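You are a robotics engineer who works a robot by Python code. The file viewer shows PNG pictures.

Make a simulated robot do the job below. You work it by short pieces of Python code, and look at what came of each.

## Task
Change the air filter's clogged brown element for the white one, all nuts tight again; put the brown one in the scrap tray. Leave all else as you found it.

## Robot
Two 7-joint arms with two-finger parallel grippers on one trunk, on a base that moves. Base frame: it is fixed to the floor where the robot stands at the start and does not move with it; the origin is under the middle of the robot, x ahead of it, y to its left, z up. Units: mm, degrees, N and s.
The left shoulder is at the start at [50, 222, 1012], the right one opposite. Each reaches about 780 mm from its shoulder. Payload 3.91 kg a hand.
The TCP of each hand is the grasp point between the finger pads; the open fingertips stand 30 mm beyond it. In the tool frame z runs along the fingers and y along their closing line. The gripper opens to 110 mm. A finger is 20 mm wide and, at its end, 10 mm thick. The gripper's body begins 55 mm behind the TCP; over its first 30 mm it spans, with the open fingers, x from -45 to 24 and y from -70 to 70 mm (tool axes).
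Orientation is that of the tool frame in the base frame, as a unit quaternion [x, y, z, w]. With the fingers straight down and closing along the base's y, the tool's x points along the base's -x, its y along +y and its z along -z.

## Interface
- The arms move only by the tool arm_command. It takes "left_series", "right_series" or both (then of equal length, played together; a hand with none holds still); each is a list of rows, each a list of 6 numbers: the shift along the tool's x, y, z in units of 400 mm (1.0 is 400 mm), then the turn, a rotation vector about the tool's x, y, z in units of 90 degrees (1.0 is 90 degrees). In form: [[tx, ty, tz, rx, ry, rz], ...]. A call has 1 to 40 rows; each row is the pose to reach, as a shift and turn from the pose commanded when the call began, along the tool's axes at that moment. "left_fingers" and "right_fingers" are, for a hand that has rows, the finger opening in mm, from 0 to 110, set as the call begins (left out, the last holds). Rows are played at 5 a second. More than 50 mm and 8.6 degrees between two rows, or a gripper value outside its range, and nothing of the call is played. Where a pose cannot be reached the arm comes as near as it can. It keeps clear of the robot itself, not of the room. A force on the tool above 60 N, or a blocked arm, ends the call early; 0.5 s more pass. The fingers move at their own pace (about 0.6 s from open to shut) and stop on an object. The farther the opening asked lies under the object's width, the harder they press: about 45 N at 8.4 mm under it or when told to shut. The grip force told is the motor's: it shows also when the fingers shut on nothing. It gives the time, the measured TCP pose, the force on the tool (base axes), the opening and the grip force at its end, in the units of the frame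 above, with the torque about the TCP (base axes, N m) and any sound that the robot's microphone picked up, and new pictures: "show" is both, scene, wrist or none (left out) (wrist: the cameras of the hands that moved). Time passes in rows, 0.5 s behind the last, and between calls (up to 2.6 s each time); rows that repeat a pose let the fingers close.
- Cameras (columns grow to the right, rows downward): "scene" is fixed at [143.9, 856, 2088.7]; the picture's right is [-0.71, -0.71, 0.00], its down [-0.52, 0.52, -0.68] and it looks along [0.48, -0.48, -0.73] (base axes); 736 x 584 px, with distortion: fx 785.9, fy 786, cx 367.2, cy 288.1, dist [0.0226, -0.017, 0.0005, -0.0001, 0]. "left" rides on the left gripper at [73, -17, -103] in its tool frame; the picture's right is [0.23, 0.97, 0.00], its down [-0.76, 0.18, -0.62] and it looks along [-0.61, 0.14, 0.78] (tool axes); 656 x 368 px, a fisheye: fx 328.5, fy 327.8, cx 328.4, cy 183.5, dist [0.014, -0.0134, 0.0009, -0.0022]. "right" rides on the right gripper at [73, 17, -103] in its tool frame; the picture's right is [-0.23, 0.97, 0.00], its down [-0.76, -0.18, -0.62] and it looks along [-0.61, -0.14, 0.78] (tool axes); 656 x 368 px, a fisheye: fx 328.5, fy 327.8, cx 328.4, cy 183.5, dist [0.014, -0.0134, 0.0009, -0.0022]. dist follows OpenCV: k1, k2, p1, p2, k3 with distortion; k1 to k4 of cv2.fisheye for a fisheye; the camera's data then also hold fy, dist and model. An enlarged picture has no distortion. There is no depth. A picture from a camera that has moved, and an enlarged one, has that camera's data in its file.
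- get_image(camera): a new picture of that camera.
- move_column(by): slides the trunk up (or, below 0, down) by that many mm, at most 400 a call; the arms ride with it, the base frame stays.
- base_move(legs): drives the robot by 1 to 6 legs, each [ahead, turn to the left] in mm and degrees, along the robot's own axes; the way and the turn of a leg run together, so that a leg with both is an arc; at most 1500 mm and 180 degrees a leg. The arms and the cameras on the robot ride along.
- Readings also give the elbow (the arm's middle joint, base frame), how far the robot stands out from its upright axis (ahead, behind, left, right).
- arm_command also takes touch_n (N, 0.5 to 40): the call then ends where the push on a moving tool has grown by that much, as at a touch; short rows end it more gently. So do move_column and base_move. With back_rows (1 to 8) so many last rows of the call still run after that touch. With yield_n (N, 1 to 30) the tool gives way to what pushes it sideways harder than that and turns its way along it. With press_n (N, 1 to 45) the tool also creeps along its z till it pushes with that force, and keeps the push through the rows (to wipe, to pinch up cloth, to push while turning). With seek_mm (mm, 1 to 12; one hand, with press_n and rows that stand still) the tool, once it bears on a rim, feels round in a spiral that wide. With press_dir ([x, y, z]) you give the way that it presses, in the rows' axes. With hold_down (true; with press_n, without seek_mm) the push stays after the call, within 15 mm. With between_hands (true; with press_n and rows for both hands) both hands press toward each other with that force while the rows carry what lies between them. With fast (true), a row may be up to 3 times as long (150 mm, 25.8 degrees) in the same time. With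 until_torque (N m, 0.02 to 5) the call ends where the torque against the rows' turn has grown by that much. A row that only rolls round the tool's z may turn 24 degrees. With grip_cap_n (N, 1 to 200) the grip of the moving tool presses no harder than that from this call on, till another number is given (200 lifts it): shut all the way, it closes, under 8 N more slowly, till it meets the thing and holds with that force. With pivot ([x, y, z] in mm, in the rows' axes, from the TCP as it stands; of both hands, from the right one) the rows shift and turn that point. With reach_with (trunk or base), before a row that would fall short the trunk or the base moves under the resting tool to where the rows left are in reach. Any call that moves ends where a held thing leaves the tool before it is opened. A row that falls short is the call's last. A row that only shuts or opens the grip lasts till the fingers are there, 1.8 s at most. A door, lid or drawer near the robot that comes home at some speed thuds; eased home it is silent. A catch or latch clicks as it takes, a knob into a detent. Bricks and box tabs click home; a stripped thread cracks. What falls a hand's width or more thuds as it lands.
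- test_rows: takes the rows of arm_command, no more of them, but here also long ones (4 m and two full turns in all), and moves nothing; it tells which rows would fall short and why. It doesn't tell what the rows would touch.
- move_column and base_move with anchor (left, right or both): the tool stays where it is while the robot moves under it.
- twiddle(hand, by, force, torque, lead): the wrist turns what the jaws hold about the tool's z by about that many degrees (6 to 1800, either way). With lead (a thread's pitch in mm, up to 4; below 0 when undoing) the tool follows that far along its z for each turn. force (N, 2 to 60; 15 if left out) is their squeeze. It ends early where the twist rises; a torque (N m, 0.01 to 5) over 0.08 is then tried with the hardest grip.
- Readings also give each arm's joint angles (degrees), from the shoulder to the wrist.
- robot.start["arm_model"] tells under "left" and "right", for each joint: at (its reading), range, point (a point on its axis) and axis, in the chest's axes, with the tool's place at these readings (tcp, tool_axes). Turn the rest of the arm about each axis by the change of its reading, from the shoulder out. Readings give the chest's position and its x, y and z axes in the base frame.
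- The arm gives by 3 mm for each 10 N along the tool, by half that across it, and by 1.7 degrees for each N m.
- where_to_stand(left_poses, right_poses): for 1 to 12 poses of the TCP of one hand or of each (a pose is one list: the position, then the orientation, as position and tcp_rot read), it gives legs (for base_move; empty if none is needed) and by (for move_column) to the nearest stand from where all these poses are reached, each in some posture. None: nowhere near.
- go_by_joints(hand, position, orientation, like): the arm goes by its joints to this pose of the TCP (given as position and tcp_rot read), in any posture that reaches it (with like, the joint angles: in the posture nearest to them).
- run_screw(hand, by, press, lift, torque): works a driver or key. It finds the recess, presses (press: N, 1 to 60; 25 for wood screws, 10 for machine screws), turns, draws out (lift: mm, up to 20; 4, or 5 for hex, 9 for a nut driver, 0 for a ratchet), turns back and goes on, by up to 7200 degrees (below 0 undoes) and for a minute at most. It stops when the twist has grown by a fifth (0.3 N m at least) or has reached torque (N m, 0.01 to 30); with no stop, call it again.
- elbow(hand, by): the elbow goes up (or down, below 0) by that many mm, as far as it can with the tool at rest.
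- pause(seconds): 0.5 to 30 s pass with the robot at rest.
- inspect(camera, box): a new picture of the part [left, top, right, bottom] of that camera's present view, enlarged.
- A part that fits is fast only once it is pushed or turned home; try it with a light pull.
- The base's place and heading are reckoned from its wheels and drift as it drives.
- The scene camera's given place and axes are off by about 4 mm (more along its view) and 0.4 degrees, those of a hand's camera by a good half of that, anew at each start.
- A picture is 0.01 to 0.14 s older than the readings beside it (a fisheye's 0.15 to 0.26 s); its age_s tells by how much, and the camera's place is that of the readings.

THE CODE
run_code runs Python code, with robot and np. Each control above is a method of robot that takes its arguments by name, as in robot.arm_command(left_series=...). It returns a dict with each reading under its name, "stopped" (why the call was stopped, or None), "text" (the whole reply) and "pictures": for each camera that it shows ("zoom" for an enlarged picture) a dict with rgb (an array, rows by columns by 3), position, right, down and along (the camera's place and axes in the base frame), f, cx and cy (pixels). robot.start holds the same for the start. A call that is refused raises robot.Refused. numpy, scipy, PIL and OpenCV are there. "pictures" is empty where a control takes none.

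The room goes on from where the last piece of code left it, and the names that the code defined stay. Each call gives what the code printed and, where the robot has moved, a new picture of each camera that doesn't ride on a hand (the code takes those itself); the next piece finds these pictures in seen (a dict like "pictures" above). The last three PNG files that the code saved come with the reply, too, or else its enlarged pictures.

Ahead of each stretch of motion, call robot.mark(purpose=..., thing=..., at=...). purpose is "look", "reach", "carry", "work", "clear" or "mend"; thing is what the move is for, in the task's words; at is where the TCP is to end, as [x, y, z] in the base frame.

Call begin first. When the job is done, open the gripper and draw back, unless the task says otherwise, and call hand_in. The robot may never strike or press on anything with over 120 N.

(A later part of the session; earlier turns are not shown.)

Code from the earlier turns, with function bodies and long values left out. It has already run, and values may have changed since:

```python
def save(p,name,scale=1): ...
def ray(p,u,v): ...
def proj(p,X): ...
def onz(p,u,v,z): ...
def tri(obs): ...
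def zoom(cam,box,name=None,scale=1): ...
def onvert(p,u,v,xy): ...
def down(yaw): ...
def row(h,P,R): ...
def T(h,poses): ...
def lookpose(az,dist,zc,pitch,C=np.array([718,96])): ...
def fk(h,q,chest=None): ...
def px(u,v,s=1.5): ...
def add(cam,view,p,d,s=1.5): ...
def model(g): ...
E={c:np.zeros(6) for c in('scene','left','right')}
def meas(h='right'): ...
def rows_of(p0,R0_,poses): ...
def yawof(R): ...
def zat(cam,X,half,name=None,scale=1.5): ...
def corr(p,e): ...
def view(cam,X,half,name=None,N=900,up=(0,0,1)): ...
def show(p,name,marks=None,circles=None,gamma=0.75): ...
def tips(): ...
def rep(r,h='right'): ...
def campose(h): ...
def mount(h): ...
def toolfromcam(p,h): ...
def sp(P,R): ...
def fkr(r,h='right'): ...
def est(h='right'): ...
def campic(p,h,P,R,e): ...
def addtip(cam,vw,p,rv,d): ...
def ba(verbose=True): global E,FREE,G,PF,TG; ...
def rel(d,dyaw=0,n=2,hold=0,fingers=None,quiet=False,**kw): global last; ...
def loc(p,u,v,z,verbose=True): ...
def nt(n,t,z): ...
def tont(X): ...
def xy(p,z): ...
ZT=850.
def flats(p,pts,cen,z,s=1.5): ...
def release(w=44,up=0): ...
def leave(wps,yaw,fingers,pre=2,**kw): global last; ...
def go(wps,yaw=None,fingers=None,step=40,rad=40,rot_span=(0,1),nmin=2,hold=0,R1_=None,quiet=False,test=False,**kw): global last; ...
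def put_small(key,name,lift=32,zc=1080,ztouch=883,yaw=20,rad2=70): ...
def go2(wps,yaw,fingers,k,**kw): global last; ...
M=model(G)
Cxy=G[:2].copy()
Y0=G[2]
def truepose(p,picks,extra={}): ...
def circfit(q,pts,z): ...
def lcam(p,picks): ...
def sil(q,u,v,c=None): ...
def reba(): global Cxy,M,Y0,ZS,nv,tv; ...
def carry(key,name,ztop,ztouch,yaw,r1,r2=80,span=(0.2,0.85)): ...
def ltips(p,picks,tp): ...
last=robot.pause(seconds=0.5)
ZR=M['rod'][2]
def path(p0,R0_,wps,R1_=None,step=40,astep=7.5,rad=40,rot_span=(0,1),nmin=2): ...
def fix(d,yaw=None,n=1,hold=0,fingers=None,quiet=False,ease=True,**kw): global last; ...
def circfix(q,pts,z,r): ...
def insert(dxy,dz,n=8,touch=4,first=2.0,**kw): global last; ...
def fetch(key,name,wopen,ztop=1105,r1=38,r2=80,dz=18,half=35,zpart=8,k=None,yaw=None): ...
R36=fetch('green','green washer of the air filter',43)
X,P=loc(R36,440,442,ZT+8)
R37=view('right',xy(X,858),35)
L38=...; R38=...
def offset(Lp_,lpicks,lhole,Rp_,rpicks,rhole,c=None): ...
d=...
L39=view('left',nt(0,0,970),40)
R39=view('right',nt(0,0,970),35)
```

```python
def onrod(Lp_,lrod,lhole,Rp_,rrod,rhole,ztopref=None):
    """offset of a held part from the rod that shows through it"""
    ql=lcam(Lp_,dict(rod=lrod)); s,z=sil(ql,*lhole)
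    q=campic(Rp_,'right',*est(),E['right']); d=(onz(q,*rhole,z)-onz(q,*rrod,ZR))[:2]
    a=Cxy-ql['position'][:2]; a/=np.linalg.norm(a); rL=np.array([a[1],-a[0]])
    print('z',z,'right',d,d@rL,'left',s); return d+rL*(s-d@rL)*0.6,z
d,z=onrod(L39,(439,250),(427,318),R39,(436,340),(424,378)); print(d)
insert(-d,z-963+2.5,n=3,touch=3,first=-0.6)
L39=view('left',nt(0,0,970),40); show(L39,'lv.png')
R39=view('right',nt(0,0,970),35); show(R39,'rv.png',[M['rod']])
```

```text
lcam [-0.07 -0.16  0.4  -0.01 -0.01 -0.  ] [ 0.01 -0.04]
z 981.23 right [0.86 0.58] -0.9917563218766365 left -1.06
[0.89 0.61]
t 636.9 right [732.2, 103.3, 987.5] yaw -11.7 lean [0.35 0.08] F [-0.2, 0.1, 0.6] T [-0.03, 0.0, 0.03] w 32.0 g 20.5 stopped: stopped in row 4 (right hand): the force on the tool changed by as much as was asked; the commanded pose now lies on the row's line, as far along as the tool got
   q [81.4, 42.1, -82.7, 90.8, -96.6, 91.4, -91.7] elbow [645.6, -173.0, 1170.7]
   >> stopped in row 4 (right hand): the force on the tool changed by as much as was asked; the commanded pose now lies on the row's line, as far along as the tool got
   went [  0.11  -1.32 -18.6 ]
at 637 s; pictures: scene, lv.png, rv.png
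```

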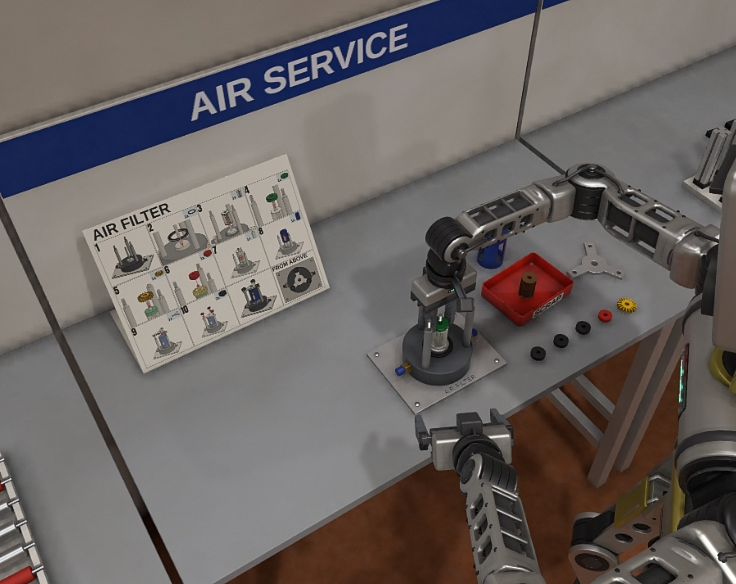

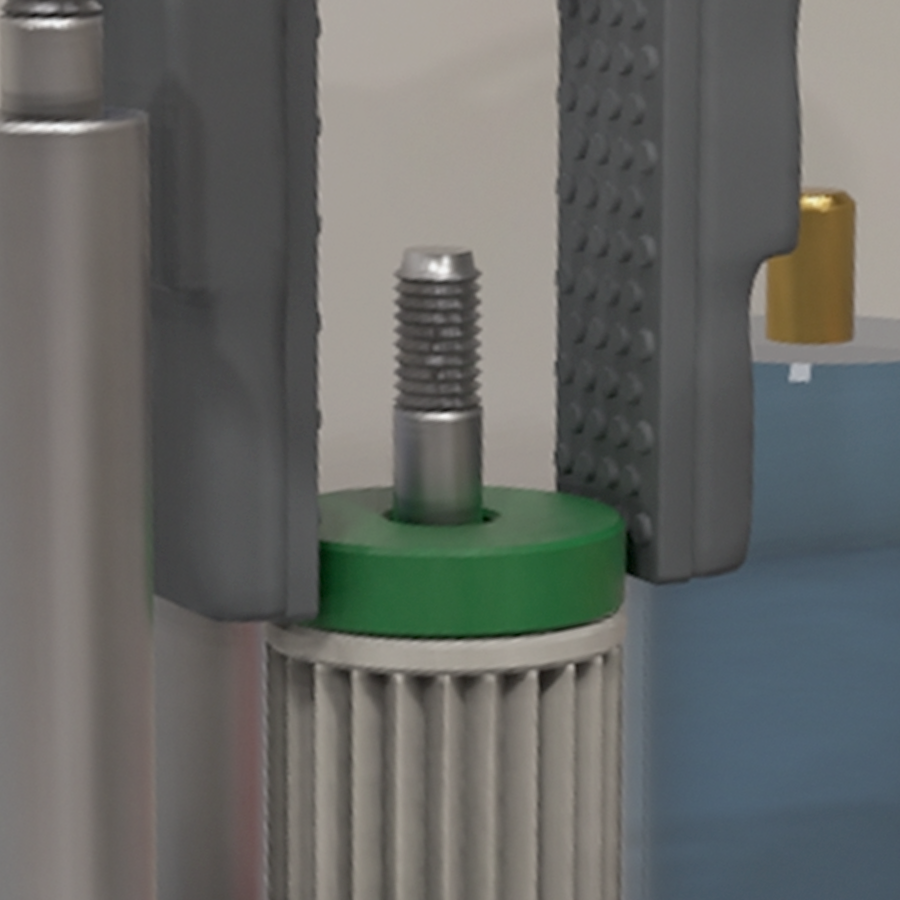

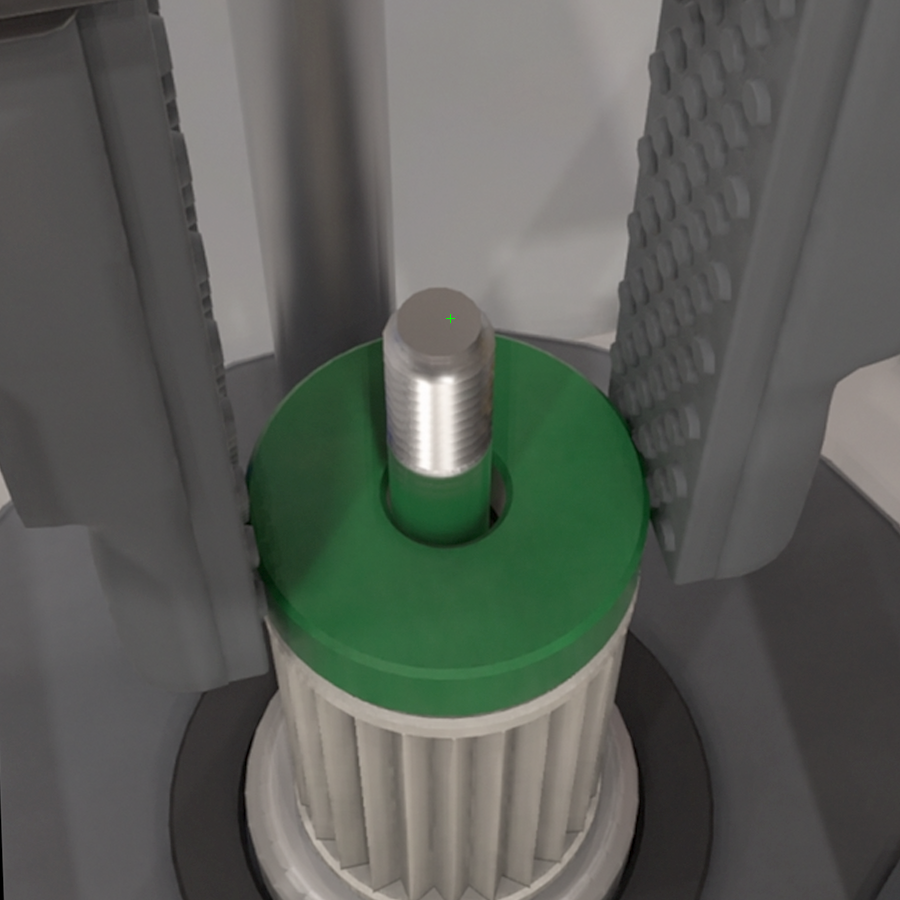

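```python
robot.mark(purpose='clear',thing='green washer of the air filter',at=list(meas()[0])); release(48)
R40=fetch('vane','yellow vane of the air filter',48,zpart=9)
```

```text
t 642.1 right [548.1, -284.2, 900.3] yaw -12.1 lean [0.01 0.11] F [-0.4, 0.1, -0.5] T [0.01, 0.01, -0.02] w 48.2 g 0.0 stopped: None
   q [85.4, 127.9, -115.2, 131.1, -107.7, 66.7, -133.3] elbow [319.5, -417.9, 1209.7]
   err [0.68 0.2  0.5 ] rows 20
at 642 s; pictures: scene, rv.png
```

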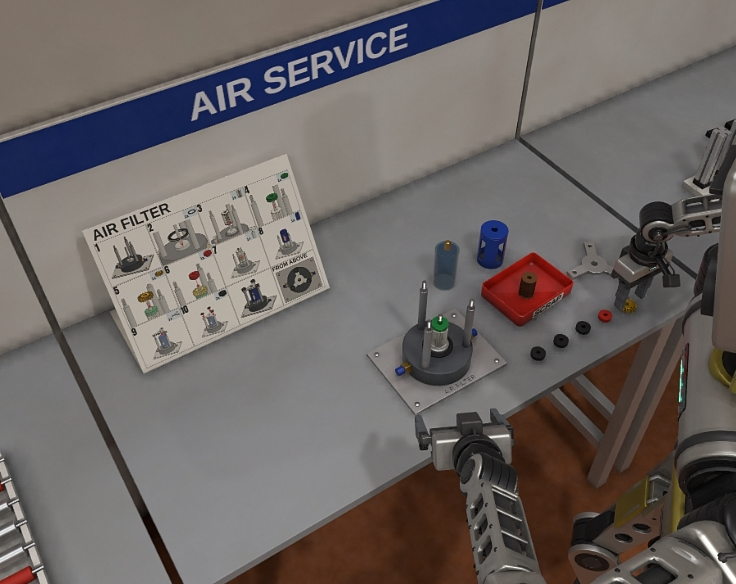

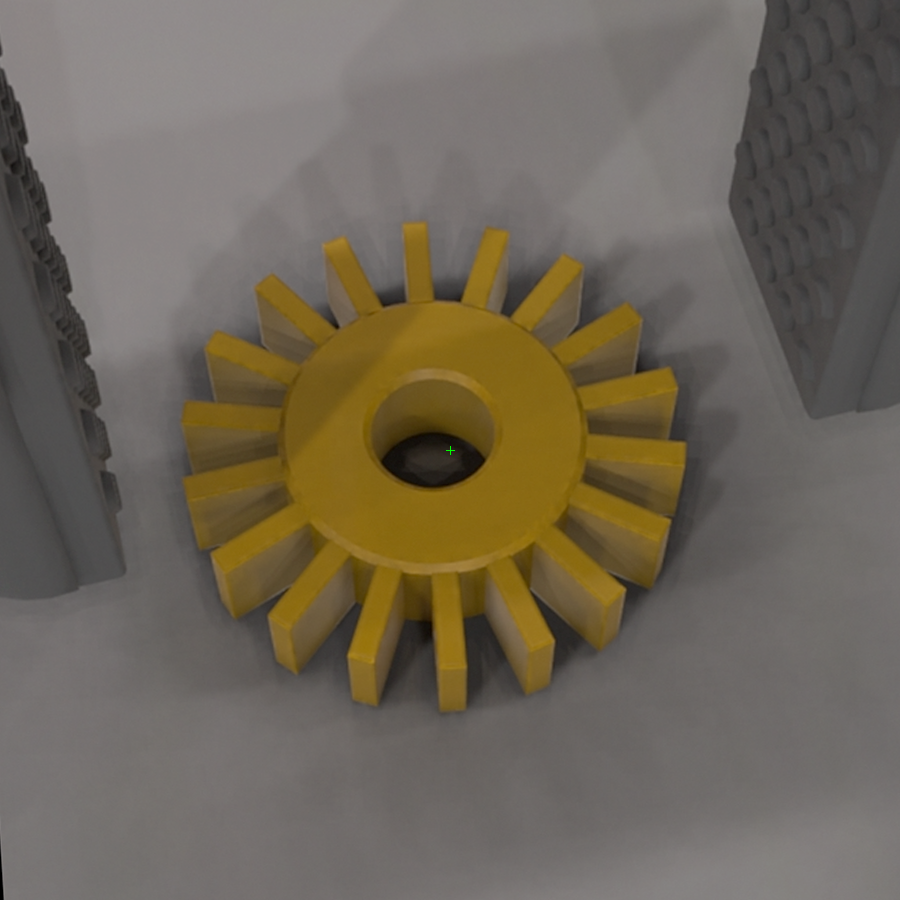

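```python
X,P=loc(R40,433,429,ZT+10)
fix([X[0]-P[0],X[1]-P[1],882.3-P[2]],n=2,fingers=46)
rel([0,0,0],n=1,hold=3,fingers=20,grip_cap_n=22)
print(est()[0])
if 35<last['right_grip_width']<41:
    robot.mark(purpose='carry',thing='yellow vane of the air filter',at=list(nt(0,0,995)))
    p0=est()[0]
    go([xy(p0,1100),nt(0,0,1105),nt(0,0,1024)],yaw=Y0,rad=[150,38])
    R41=view('right',nt(0,0,1000),72); show(R41,'rv.png',[M[k] for k in('B','C','rod')])
    L41=view('left',nt(0,0,1000),45); show(L41,'lv.png')
```

```text
point [ 549.4  -283.76  860.  ] tcp [ 547.76 -283.75  900.36] offset from axis [ 1.65 -0.07] offset from tcp [ 1.64 -0.02]
t 643.0 right [547.4, -286.3, 883.5] yaw -12.1 lean [0.01 0.11] F [-0.9, 0.2, -0.3] T [0.0, -0.01, 0.03] w 46.1 g 0.1 stopped: None
   q [85.3, 125.8, -119.0, 129.1, -109.9, 63.2, -132.1] elbow [333.0, -422.1, 1208.0]
t 644.4 right [547.4, -286.4, 883.5] yaw -12.1 lean [0.01 0.11] F [0.2, 0.7, 0.2] T [0.02, 0.0, -0.01] w 38.2 g 21.1 stopped: None
   q [85.3, 125.8, -119.0, 129.1, -109.9, 63.2, -132.1] elbow [333.0, -422.1, 1208.0]
[ 548.12 -285.41  882.57]
t 648.4 right [727.6, 106.3, 1023.0] yaw -11.6 lean [ 0.1  -0.13] F [0.1, -0.6, 0.1] T [0.0, 0.04, -0.02] w 38.2 g 20.4 stopped: None
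   q [85.4, 41.3, -82.4, 90.7, -93.6, 94.7, -91.0] elbow [645.5, -167.5, 1191.3]
   err [-2.09  3.23 -1.44] rows 19
at 648 s; pictures: scene, rv.png, lv.png
```

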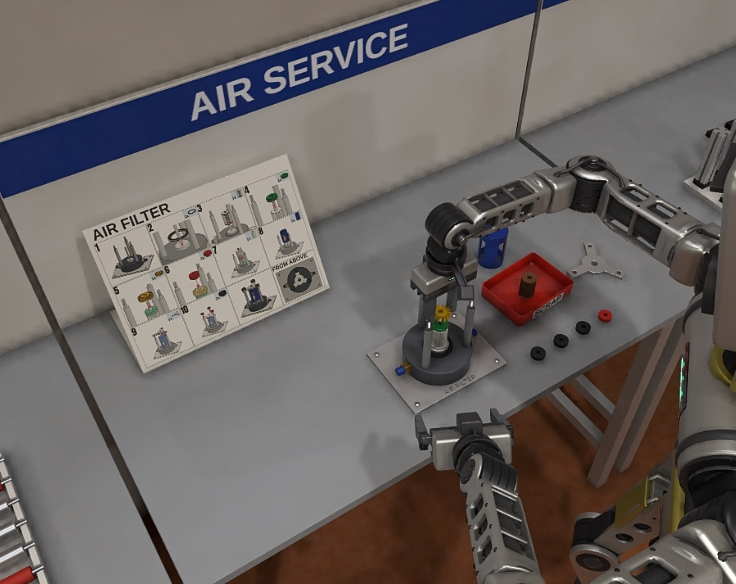

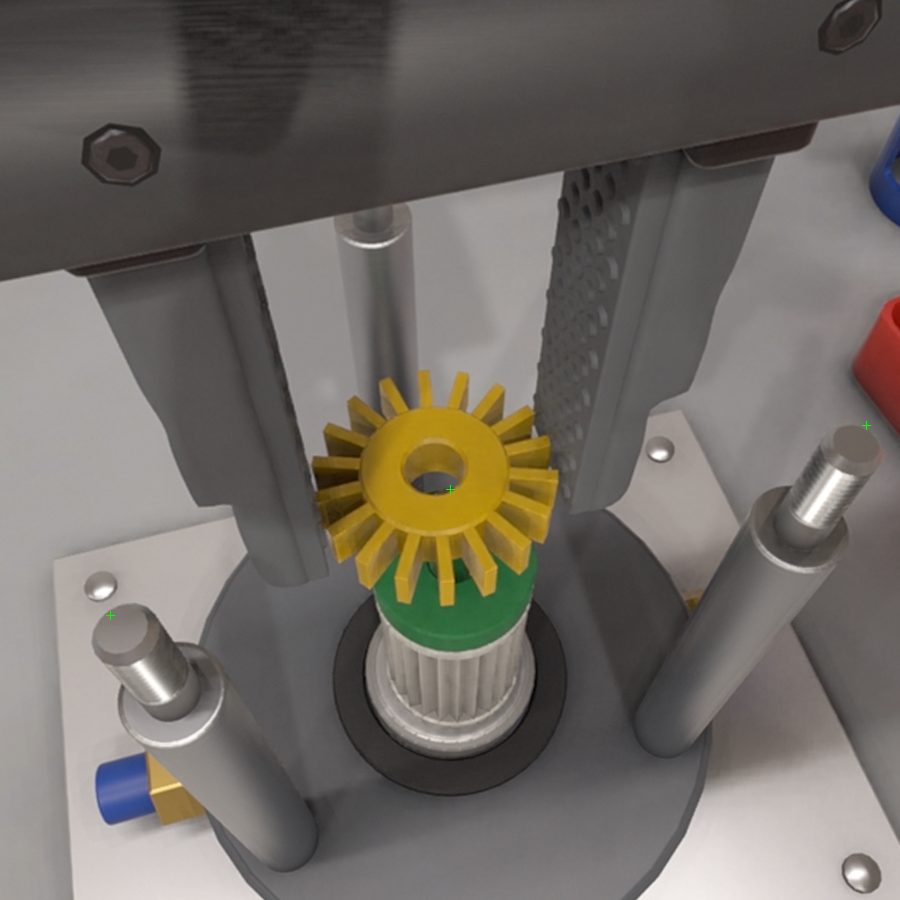

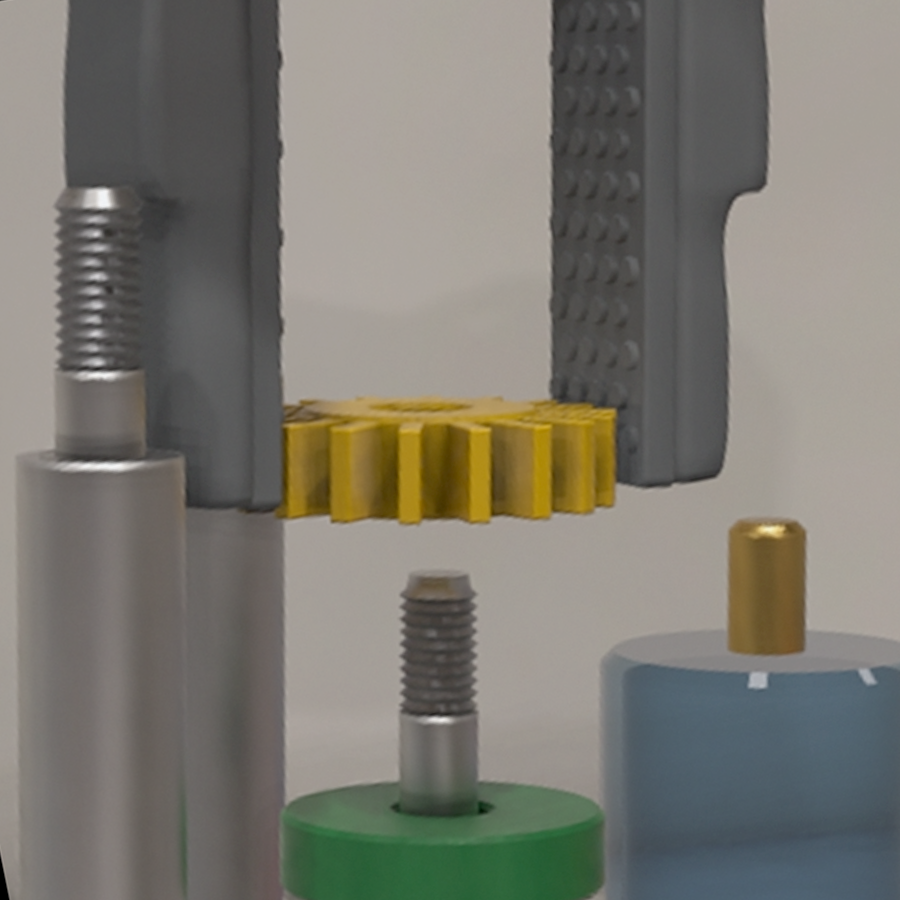

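```python
d,z=offset(L41,dict(C=(97,191),rod=(438,574)),(421,407),R41,dict(B=(853,448),C=(123,631),FL=(101,586),FR=(660,449),NR=(861,873)),(434,465))
insert(-d,z-973.2+2.5,n=5,touch=3,first=1.5)
L39=view('left',nt(0,0,975),40); show(L39,'lv.png')
R39=view('right',nt(0,0,975),35); show(R39,'rv.png',[M['rod']])
```

```text
lcam [-0.33 -0.14  0.89  0.01 -0.01 -0.01] [ 0.07 -0.32 -0.05  0.28]
true [ 728.51  107.85 1026.82] corr [ 0.17  0.53  4.26 -0.01  0.    0.05] res [ 0.47 -0.84 -0.35  0.56 -0.46  0.17 -0.1  -0.01  0.16 -0.32]
top z 1004.15 right cam [-0.94  3.34] sideways: right cam -2.03, left cam -1.69 in tool [-0.99 -0.16 22.67]
offset [-1.09  3.15]
t 650.5 right [729.8, 103.1, 995.3] yaw -11.6 lean [ 0.1  -0.13] F [0.0, -0.2, 0.9] T [-0.02, 0.02, 0.01] w 38.2 g 21.3 stopped: stopped in row 6 (right hand): the force on the tool changed by as much as was asked; the commanded pose now lies on the row's line, as far along as the tool got
   q [82.7, 42.0, -83.4, 90.8, -95.6, 91.8, -91.6] elbow [642.1, -172.0, 1179.1]
   >> stopped in row 6 (right hand): the force on the tool changed by as much as was asked; the commanded pose now lies on the row's line, as far along as the tool got
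   went [  1.97  -3.69 -26.8 ]
at 650 s; pictures: scene, lv.png, rv.png
```

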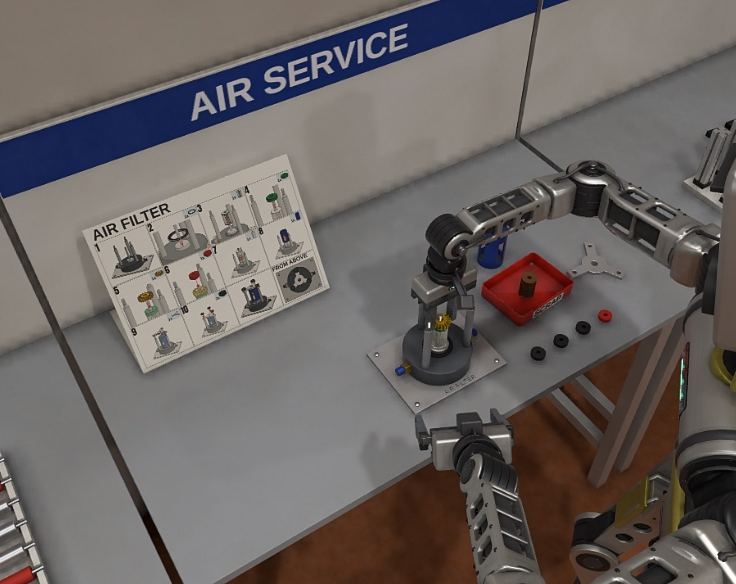

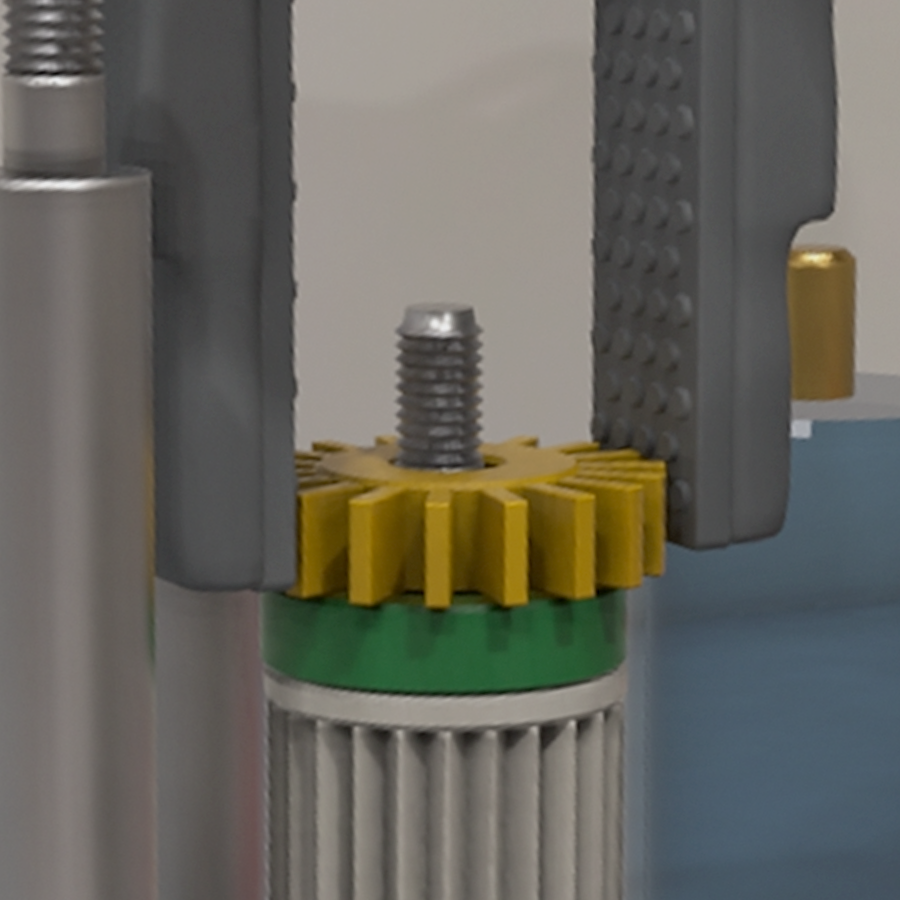

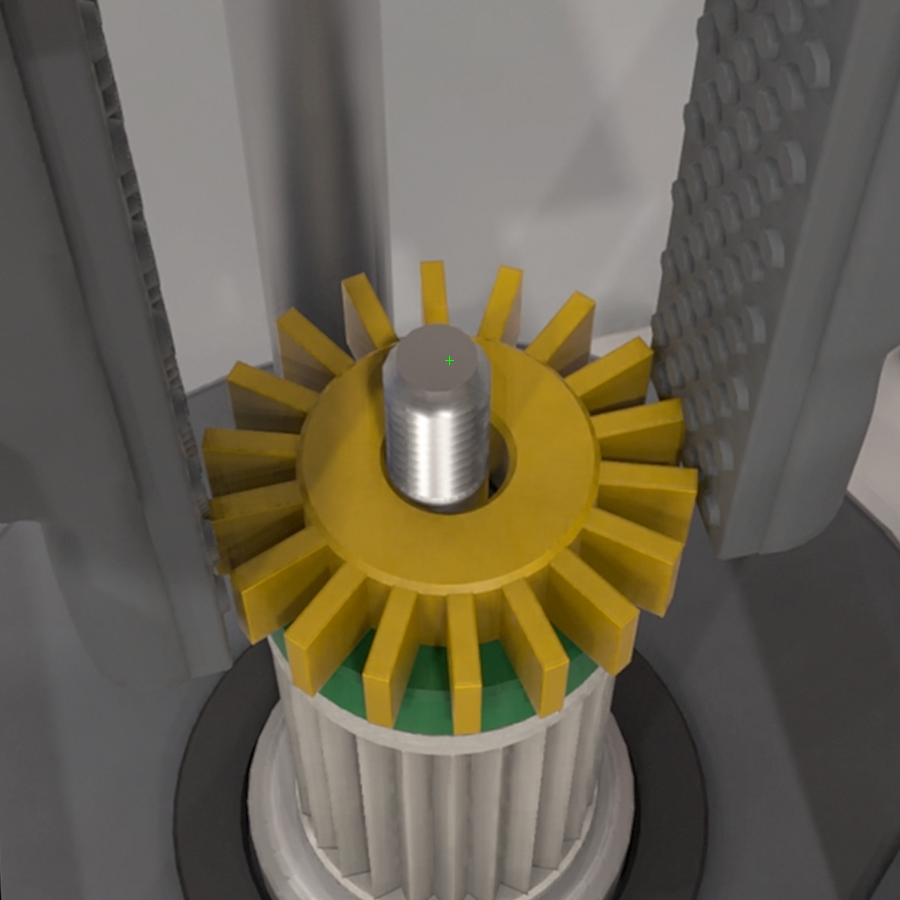

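```python
robot.mark(purpose='clear',thing='yellow vane of the air filter',at=list(meas()[0])); release(47)
R42=fetch('red','red nut of the air filter',43,zpart=14,dz=22,half=30,k=4)
```

```text
t 655.8 right [563.0, -225.3, 904.8] yaw 13.7 lean [ 0.03 -0.23] F [0.3, -0.2, -1.3] T [0.03, 0.02, 0.02] w 42.9 g 0.2 stopped: None
   q [82.6, 116.0, -113.0, 135.3, -109.9, 67.4, -142.5] elbow [384.1, -419.9, 1211.7]
at 656 s; pictures: scene, rv.png
```

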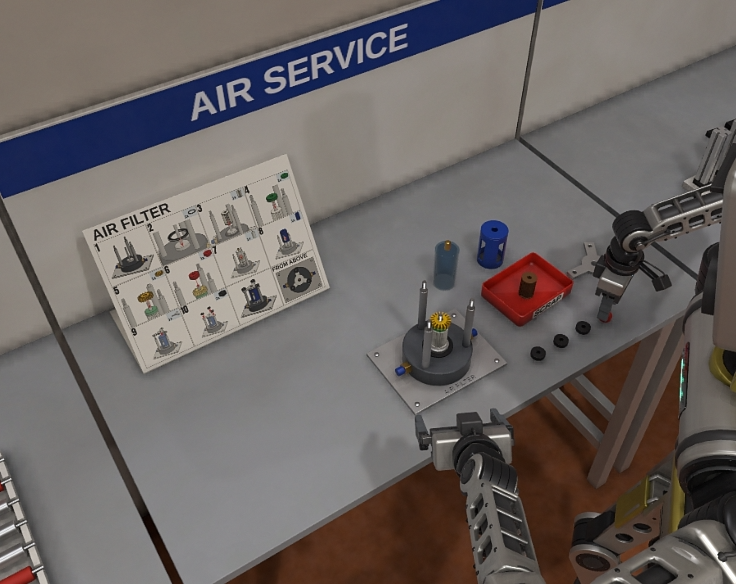

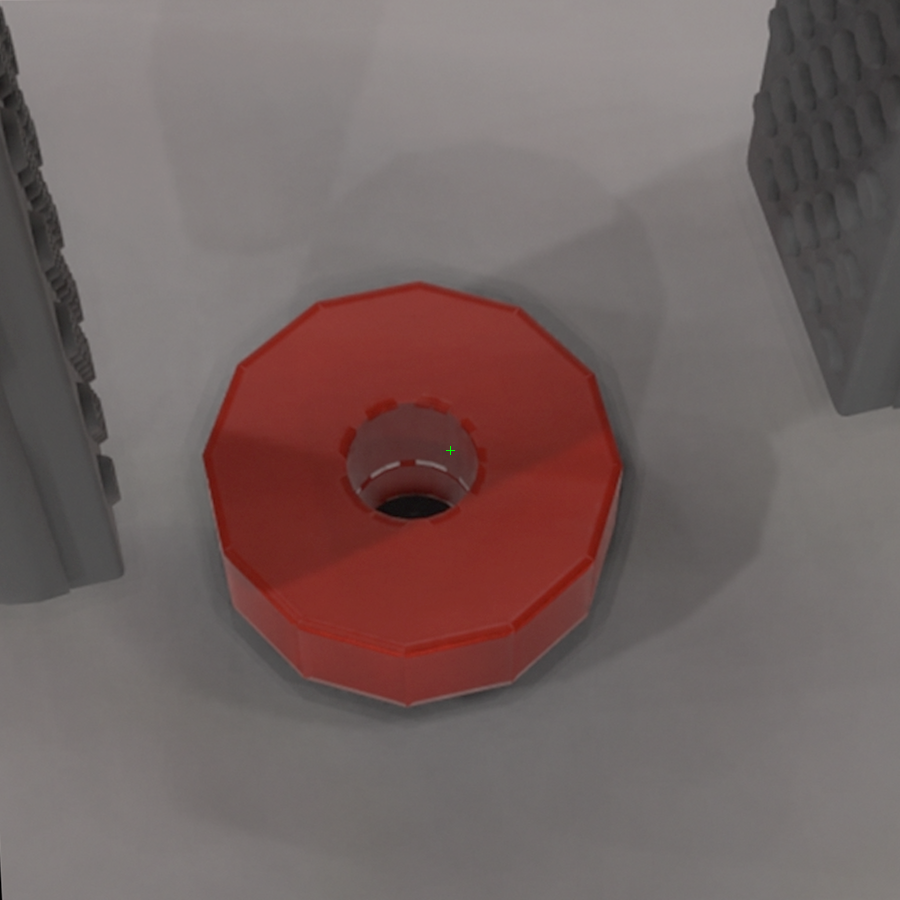

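```python
X,P=loc(R42,413,460,ZT+14)
fix([X[0]-P[0],X[1]-P[1],883.3-P[2]],n=2,fingers=37)
R43=view('right',xy(X,ZT+14),30); show(R43,'rv.png')
```

```text
point [ 561.56 -222.4   864.  ] tcp [ 562.77 -224.75  905.28] offset from axis [-1.18  2.46] offset from tcp [-1.21  2.35]
t 657.2 right [561.0, -222.8, 883.7] yaw 13.6 lean [-0.13  0.1 ] F [0.0, 0.0, 0.5] T [-0.02, 0.0, 0.03] w 36.5 g 0.0 stopped: None
   q [81.2, 112.8, -117.1, 133.3, -113.1, 62.7, -140.0] elbow [395.5, -413.4, 1212.8]
at 657 s; pictures: scene, rv.png
```

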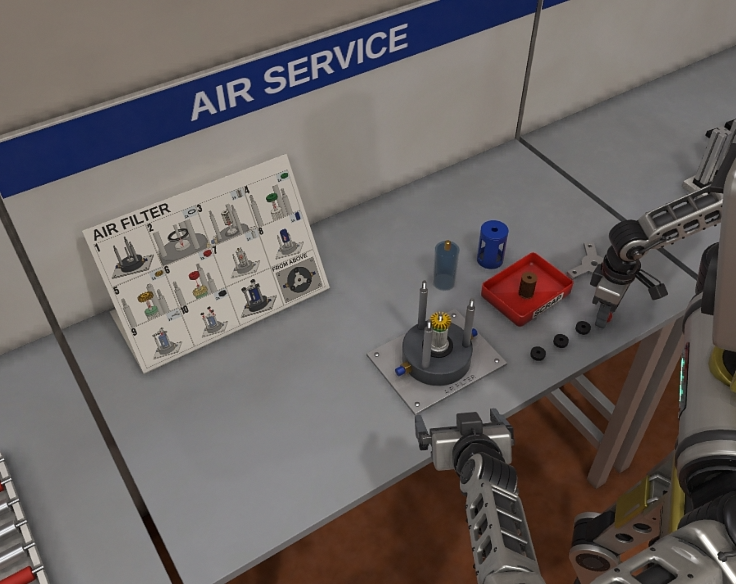

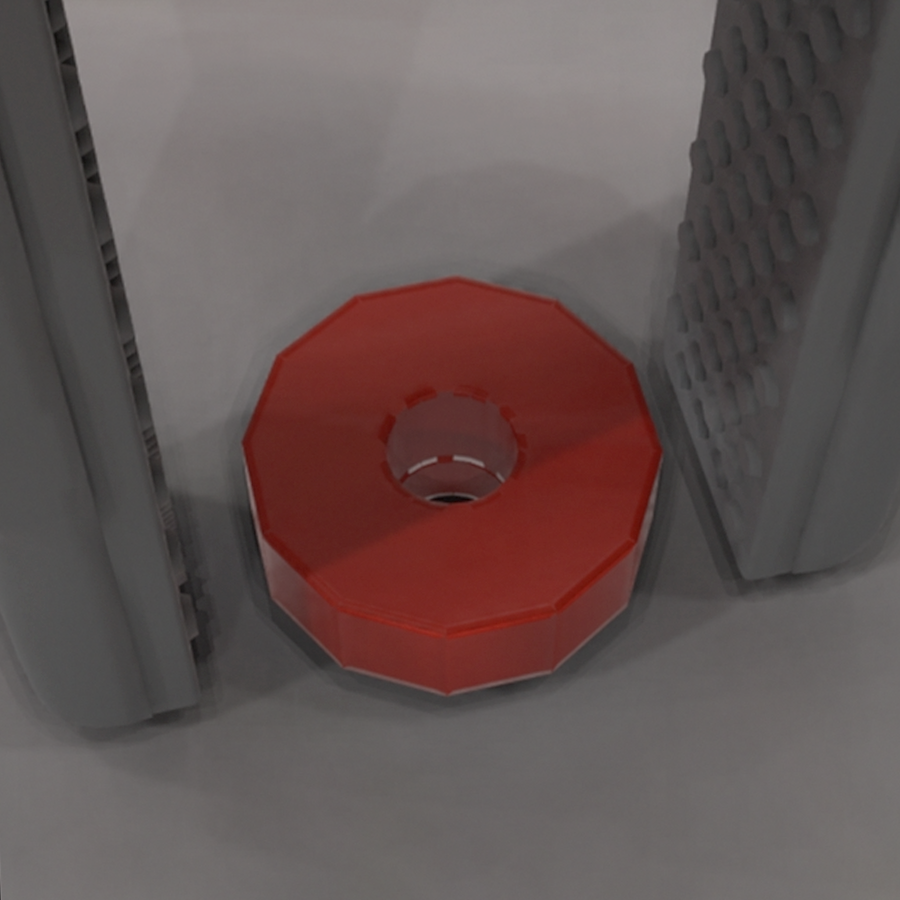

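```python
X,P=loc(R43,452,448,ZT+14)
fix([X[0]-P[0],X[1]-P[1],0] if np.linalg.norm((X-P)[:2])>0.6 else [0,0,0],n=1,hold=3,fingers=10,grip_cap_n=25)
if 25<last['right_grip_width']<30:
    robot.mark(purpose='carry',thing='red nut of the air filter',at=list(nt(0,0,1011)))
    p0=est()[0]
    go([xy(p0,1100),nt(0,0,1105),nt(0,0,1025)],yaw=38,rad=[150,38],rot_span=(0.3,0.8),hold=1)
    R44=view('right',nt(0,0,1000),72); show(R44,'rv.png',[M[k] for k in('A','B','C','rod')])
    L44=view('left',nt(0,0,1000),45); show(L44,'lv.png')
```

```text
point [ 561.29 -222.84  864.  ] tcp [ 561.69 -222.28  883.52] offset from axis [-0.34 -0.59] offset from tcp [-0.4  -0.56]
t 658.4 right [561.5, -224.1, 882.6] yaw 13.8 lean [0.07 0.35] F [-0.1, -0.7, 0.0] T [0.01, 0.02, 0.02] w 26.9 g 21.9 stopped: None
   q [83.3, 113.6, -119.0, 133.3, -113.7, 62.9, -140.6] elbow [393.9, -416.4, 1208.8]
t 662.4 right [730.9, 103.3, 1025.0] yaw 37.9 lean [ 0.22 -0.29] F [0.0, -0.5, 0.1] T [0.01, 0.05, 0.0] w 26.9 g 21.6 stopped: None
   q [86.0, 41.7, -83.2, 90.7, -93.2, 94.5, -140.9] elbow [645.1, -173.4, 1191.8]
   err [ 0.07  0.34 -0.74] rows 19
at 662 s; pictures: scene, rv.png, lv.png
```

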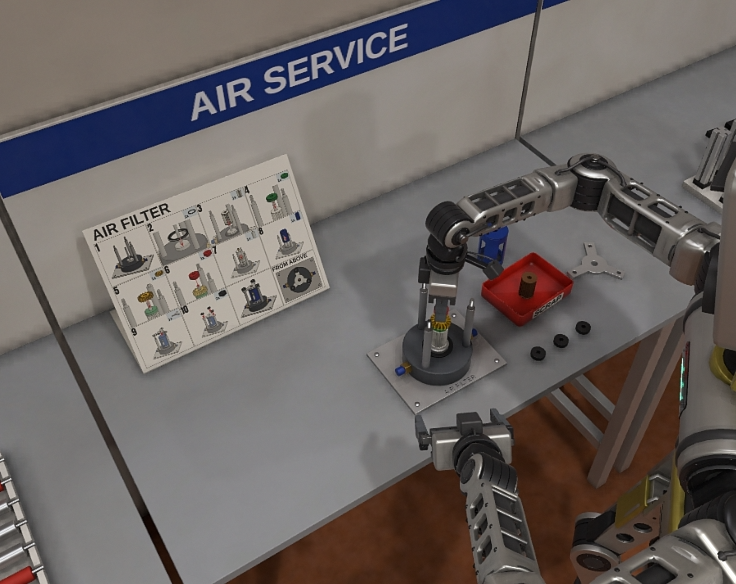

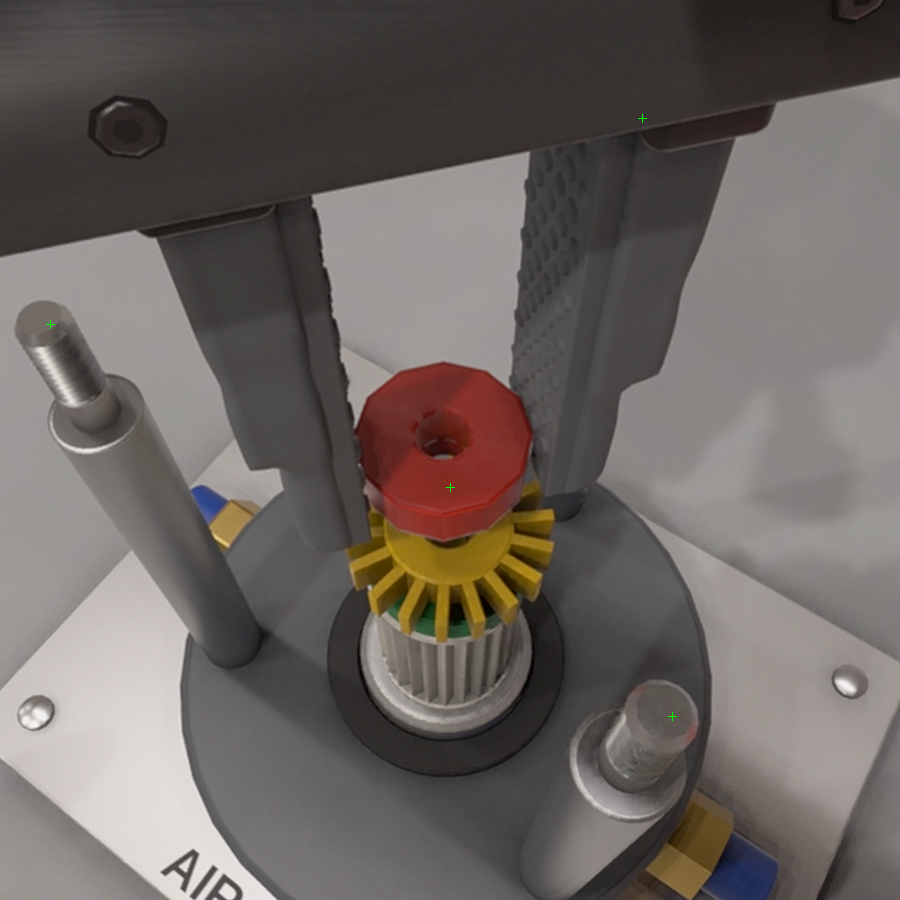

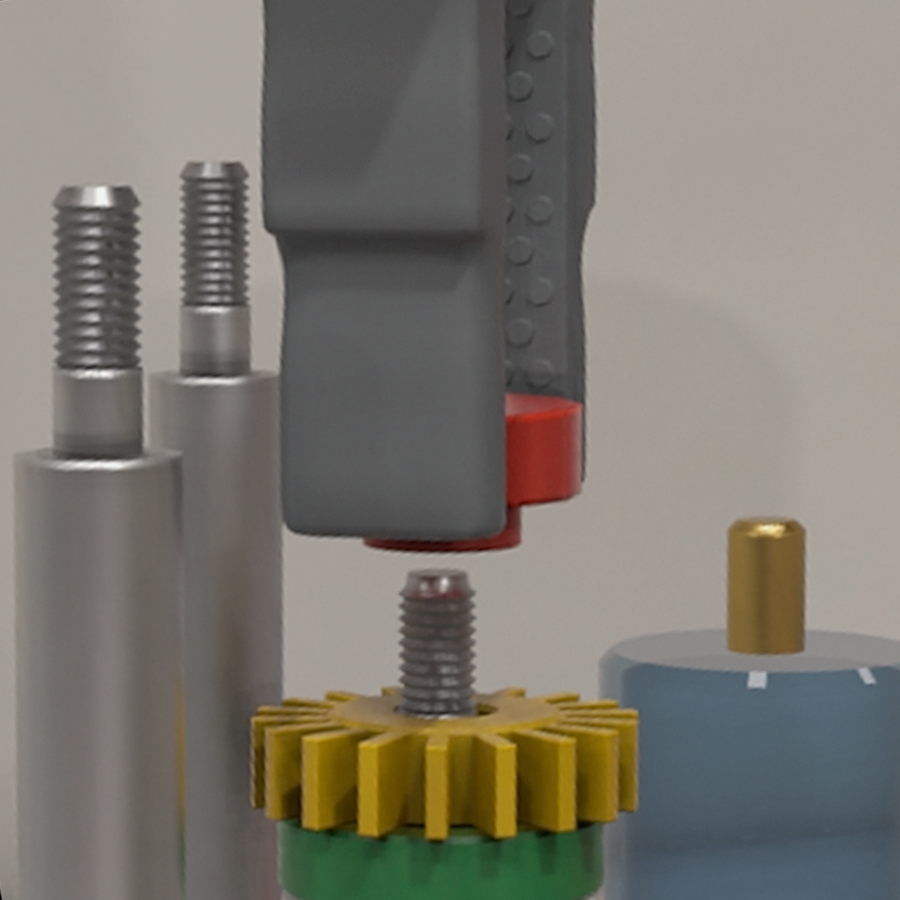

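```python
d,z=offset(L44,dict(C=(95,189),A=(214,164),rod=(436.5,573)),(442,404),R44,dict(B=(663,713),C=(43,323),NL=(35,712),FR=(849,681)),(443,435))
insert(-d,z-14-973.2-1,n=5,touch=3,first=0.5)
L45=view('left',nt(0,0,982),35); show(L45,'lv.png')
R45=view('right',nt(0,0,990),30); show(R45,'rv.png',[M['rod']])
```

```text
lcam [-0.26 -0.38  0.69 -0.01 -0.02  0.  ] [ 0.17 -0.09 -0.13 -0.06 -0.04  0.09]
true [ 730.29  104.4  1023.84] corr [-0.2  -0.04 -0.41 -0.03 -0.03 -0.  ] res [-0.09  0.27 -0.32 -0.38  1.24  0.32 -0.34 -0.12]
top z 1004.32 right cam [-0.19 -0.04] sideways: right cam 0.15, left cam 0.56 in tool [ 0.22 -0.1  19.52]
offset [-0.36 -0.27]
t 664.2 right [731.0, 103.8, 1011.8] yaw 37.9 lean [ 0.15 -0.43] F [0.7, 0.3, -0.2] T [-0.02, 0.0, -0.03] w 26.9 g 21.8 stopped: stopped in row 6 (right hand): the force on the tool changed by as much as was asked; the commanded pose now lies on the row's line, as far along as the tool got
   q [84.8, 41.7, -83.7, 90.5, -94.1, 93.3, -141.0] elbow [648.6, -167.4, 1189.1]
   >> stopped in row 6 (right hand): the force on the tool changed by as much as was asked; the commanded pose now lies on the row's line, as far along as the tool got
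   went [  0.57  -0.1  -12.25]
at 664 s; pictures: scene, lv.png, rv.png
```

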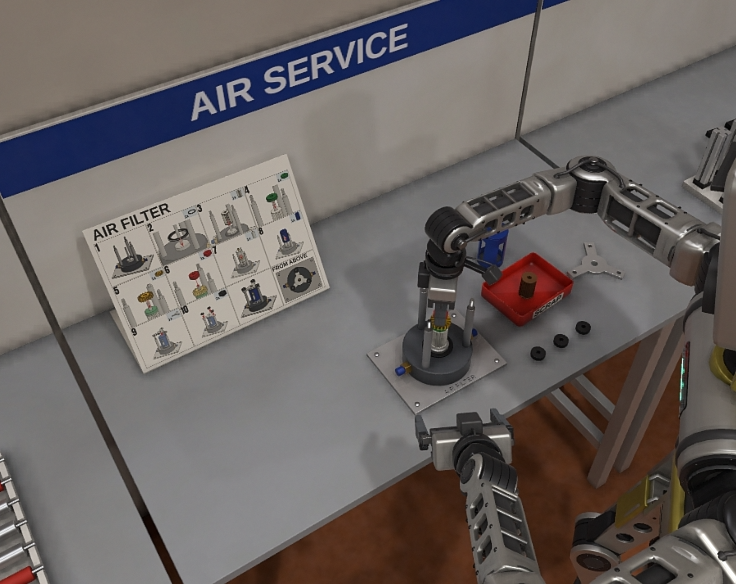

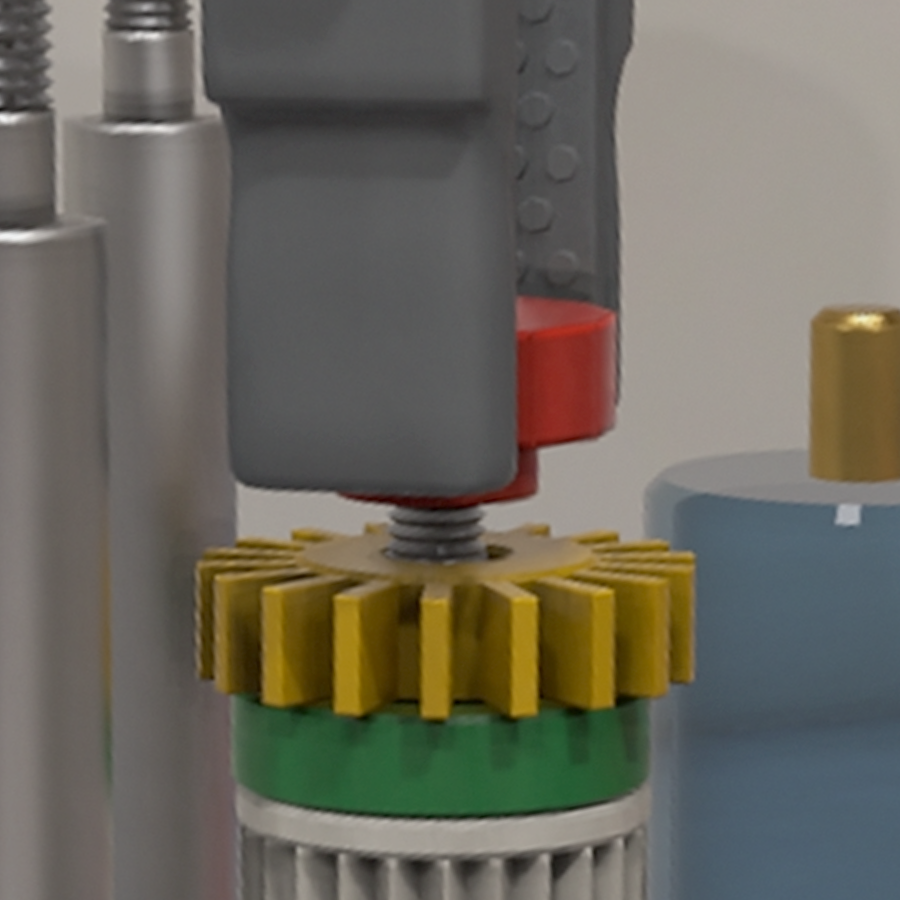

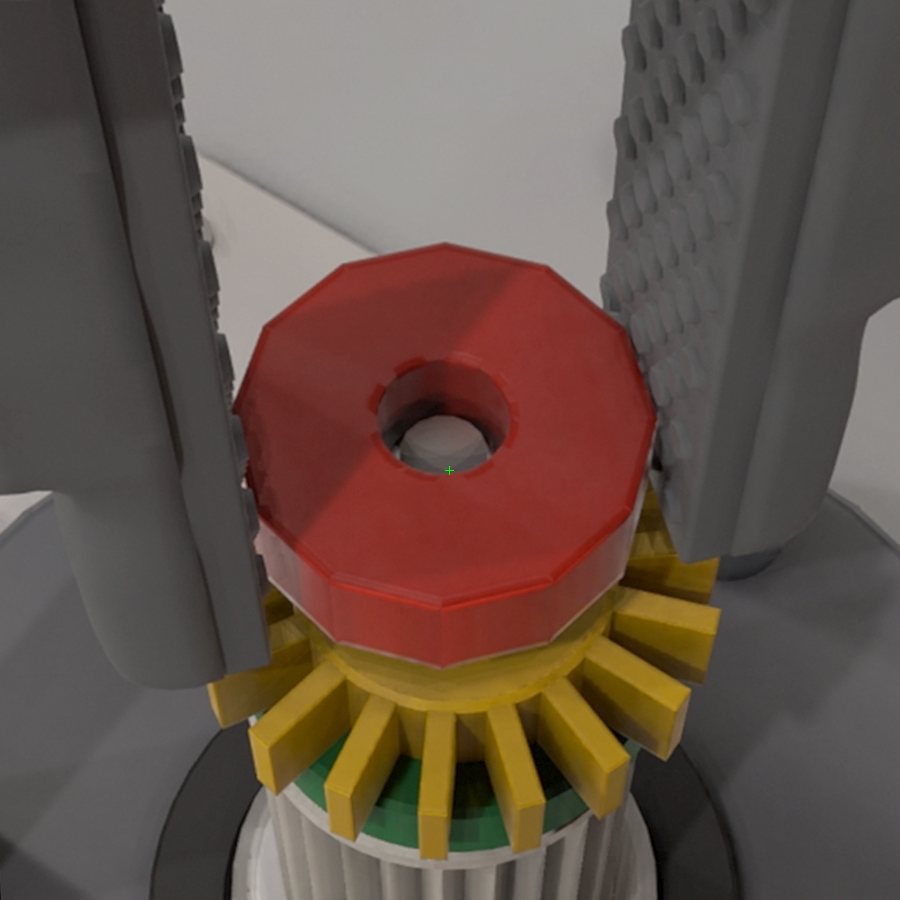

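```python
def roll(deg,step=22.5,**kw):
    global last
    n=int(np.ceil(abs(deg)/step)); rows=[[0,0,0,0,0,float(deg*(i+1)/n/90)] for i in range(n)]
    last=robot.arm_command(right_series=rows,**kw); rep(last); return last
robot.mark(purpose='work',thing='red nut of the air filter',at=list(nt(0,0,1007)))
roll(270,press_n=4,until_torque=0.2)
L45=view('left',nt(0,0,982),35); show(L45,'lv.png')
R45=view('right',nt(0,0,990),30); show(R45,'rv.png',[M['rod']])
```

```text
t 667.3 right [730.5, 103.3, 1010.5] yaw 127.8 lean [ 0.1  -0.31] F [1.0, -0.5, 1.9] T [-0.03, 0.05, 0.06] w 26.9 g 21.9 stopped: None
   q [76.9, 40.6, -72.6, 90.5, -100.0, 99.0, 128.1] elbow [641.3, -167.1, 1161.5]
at 667 s; pictures: scene, lv.png, rv.png
```

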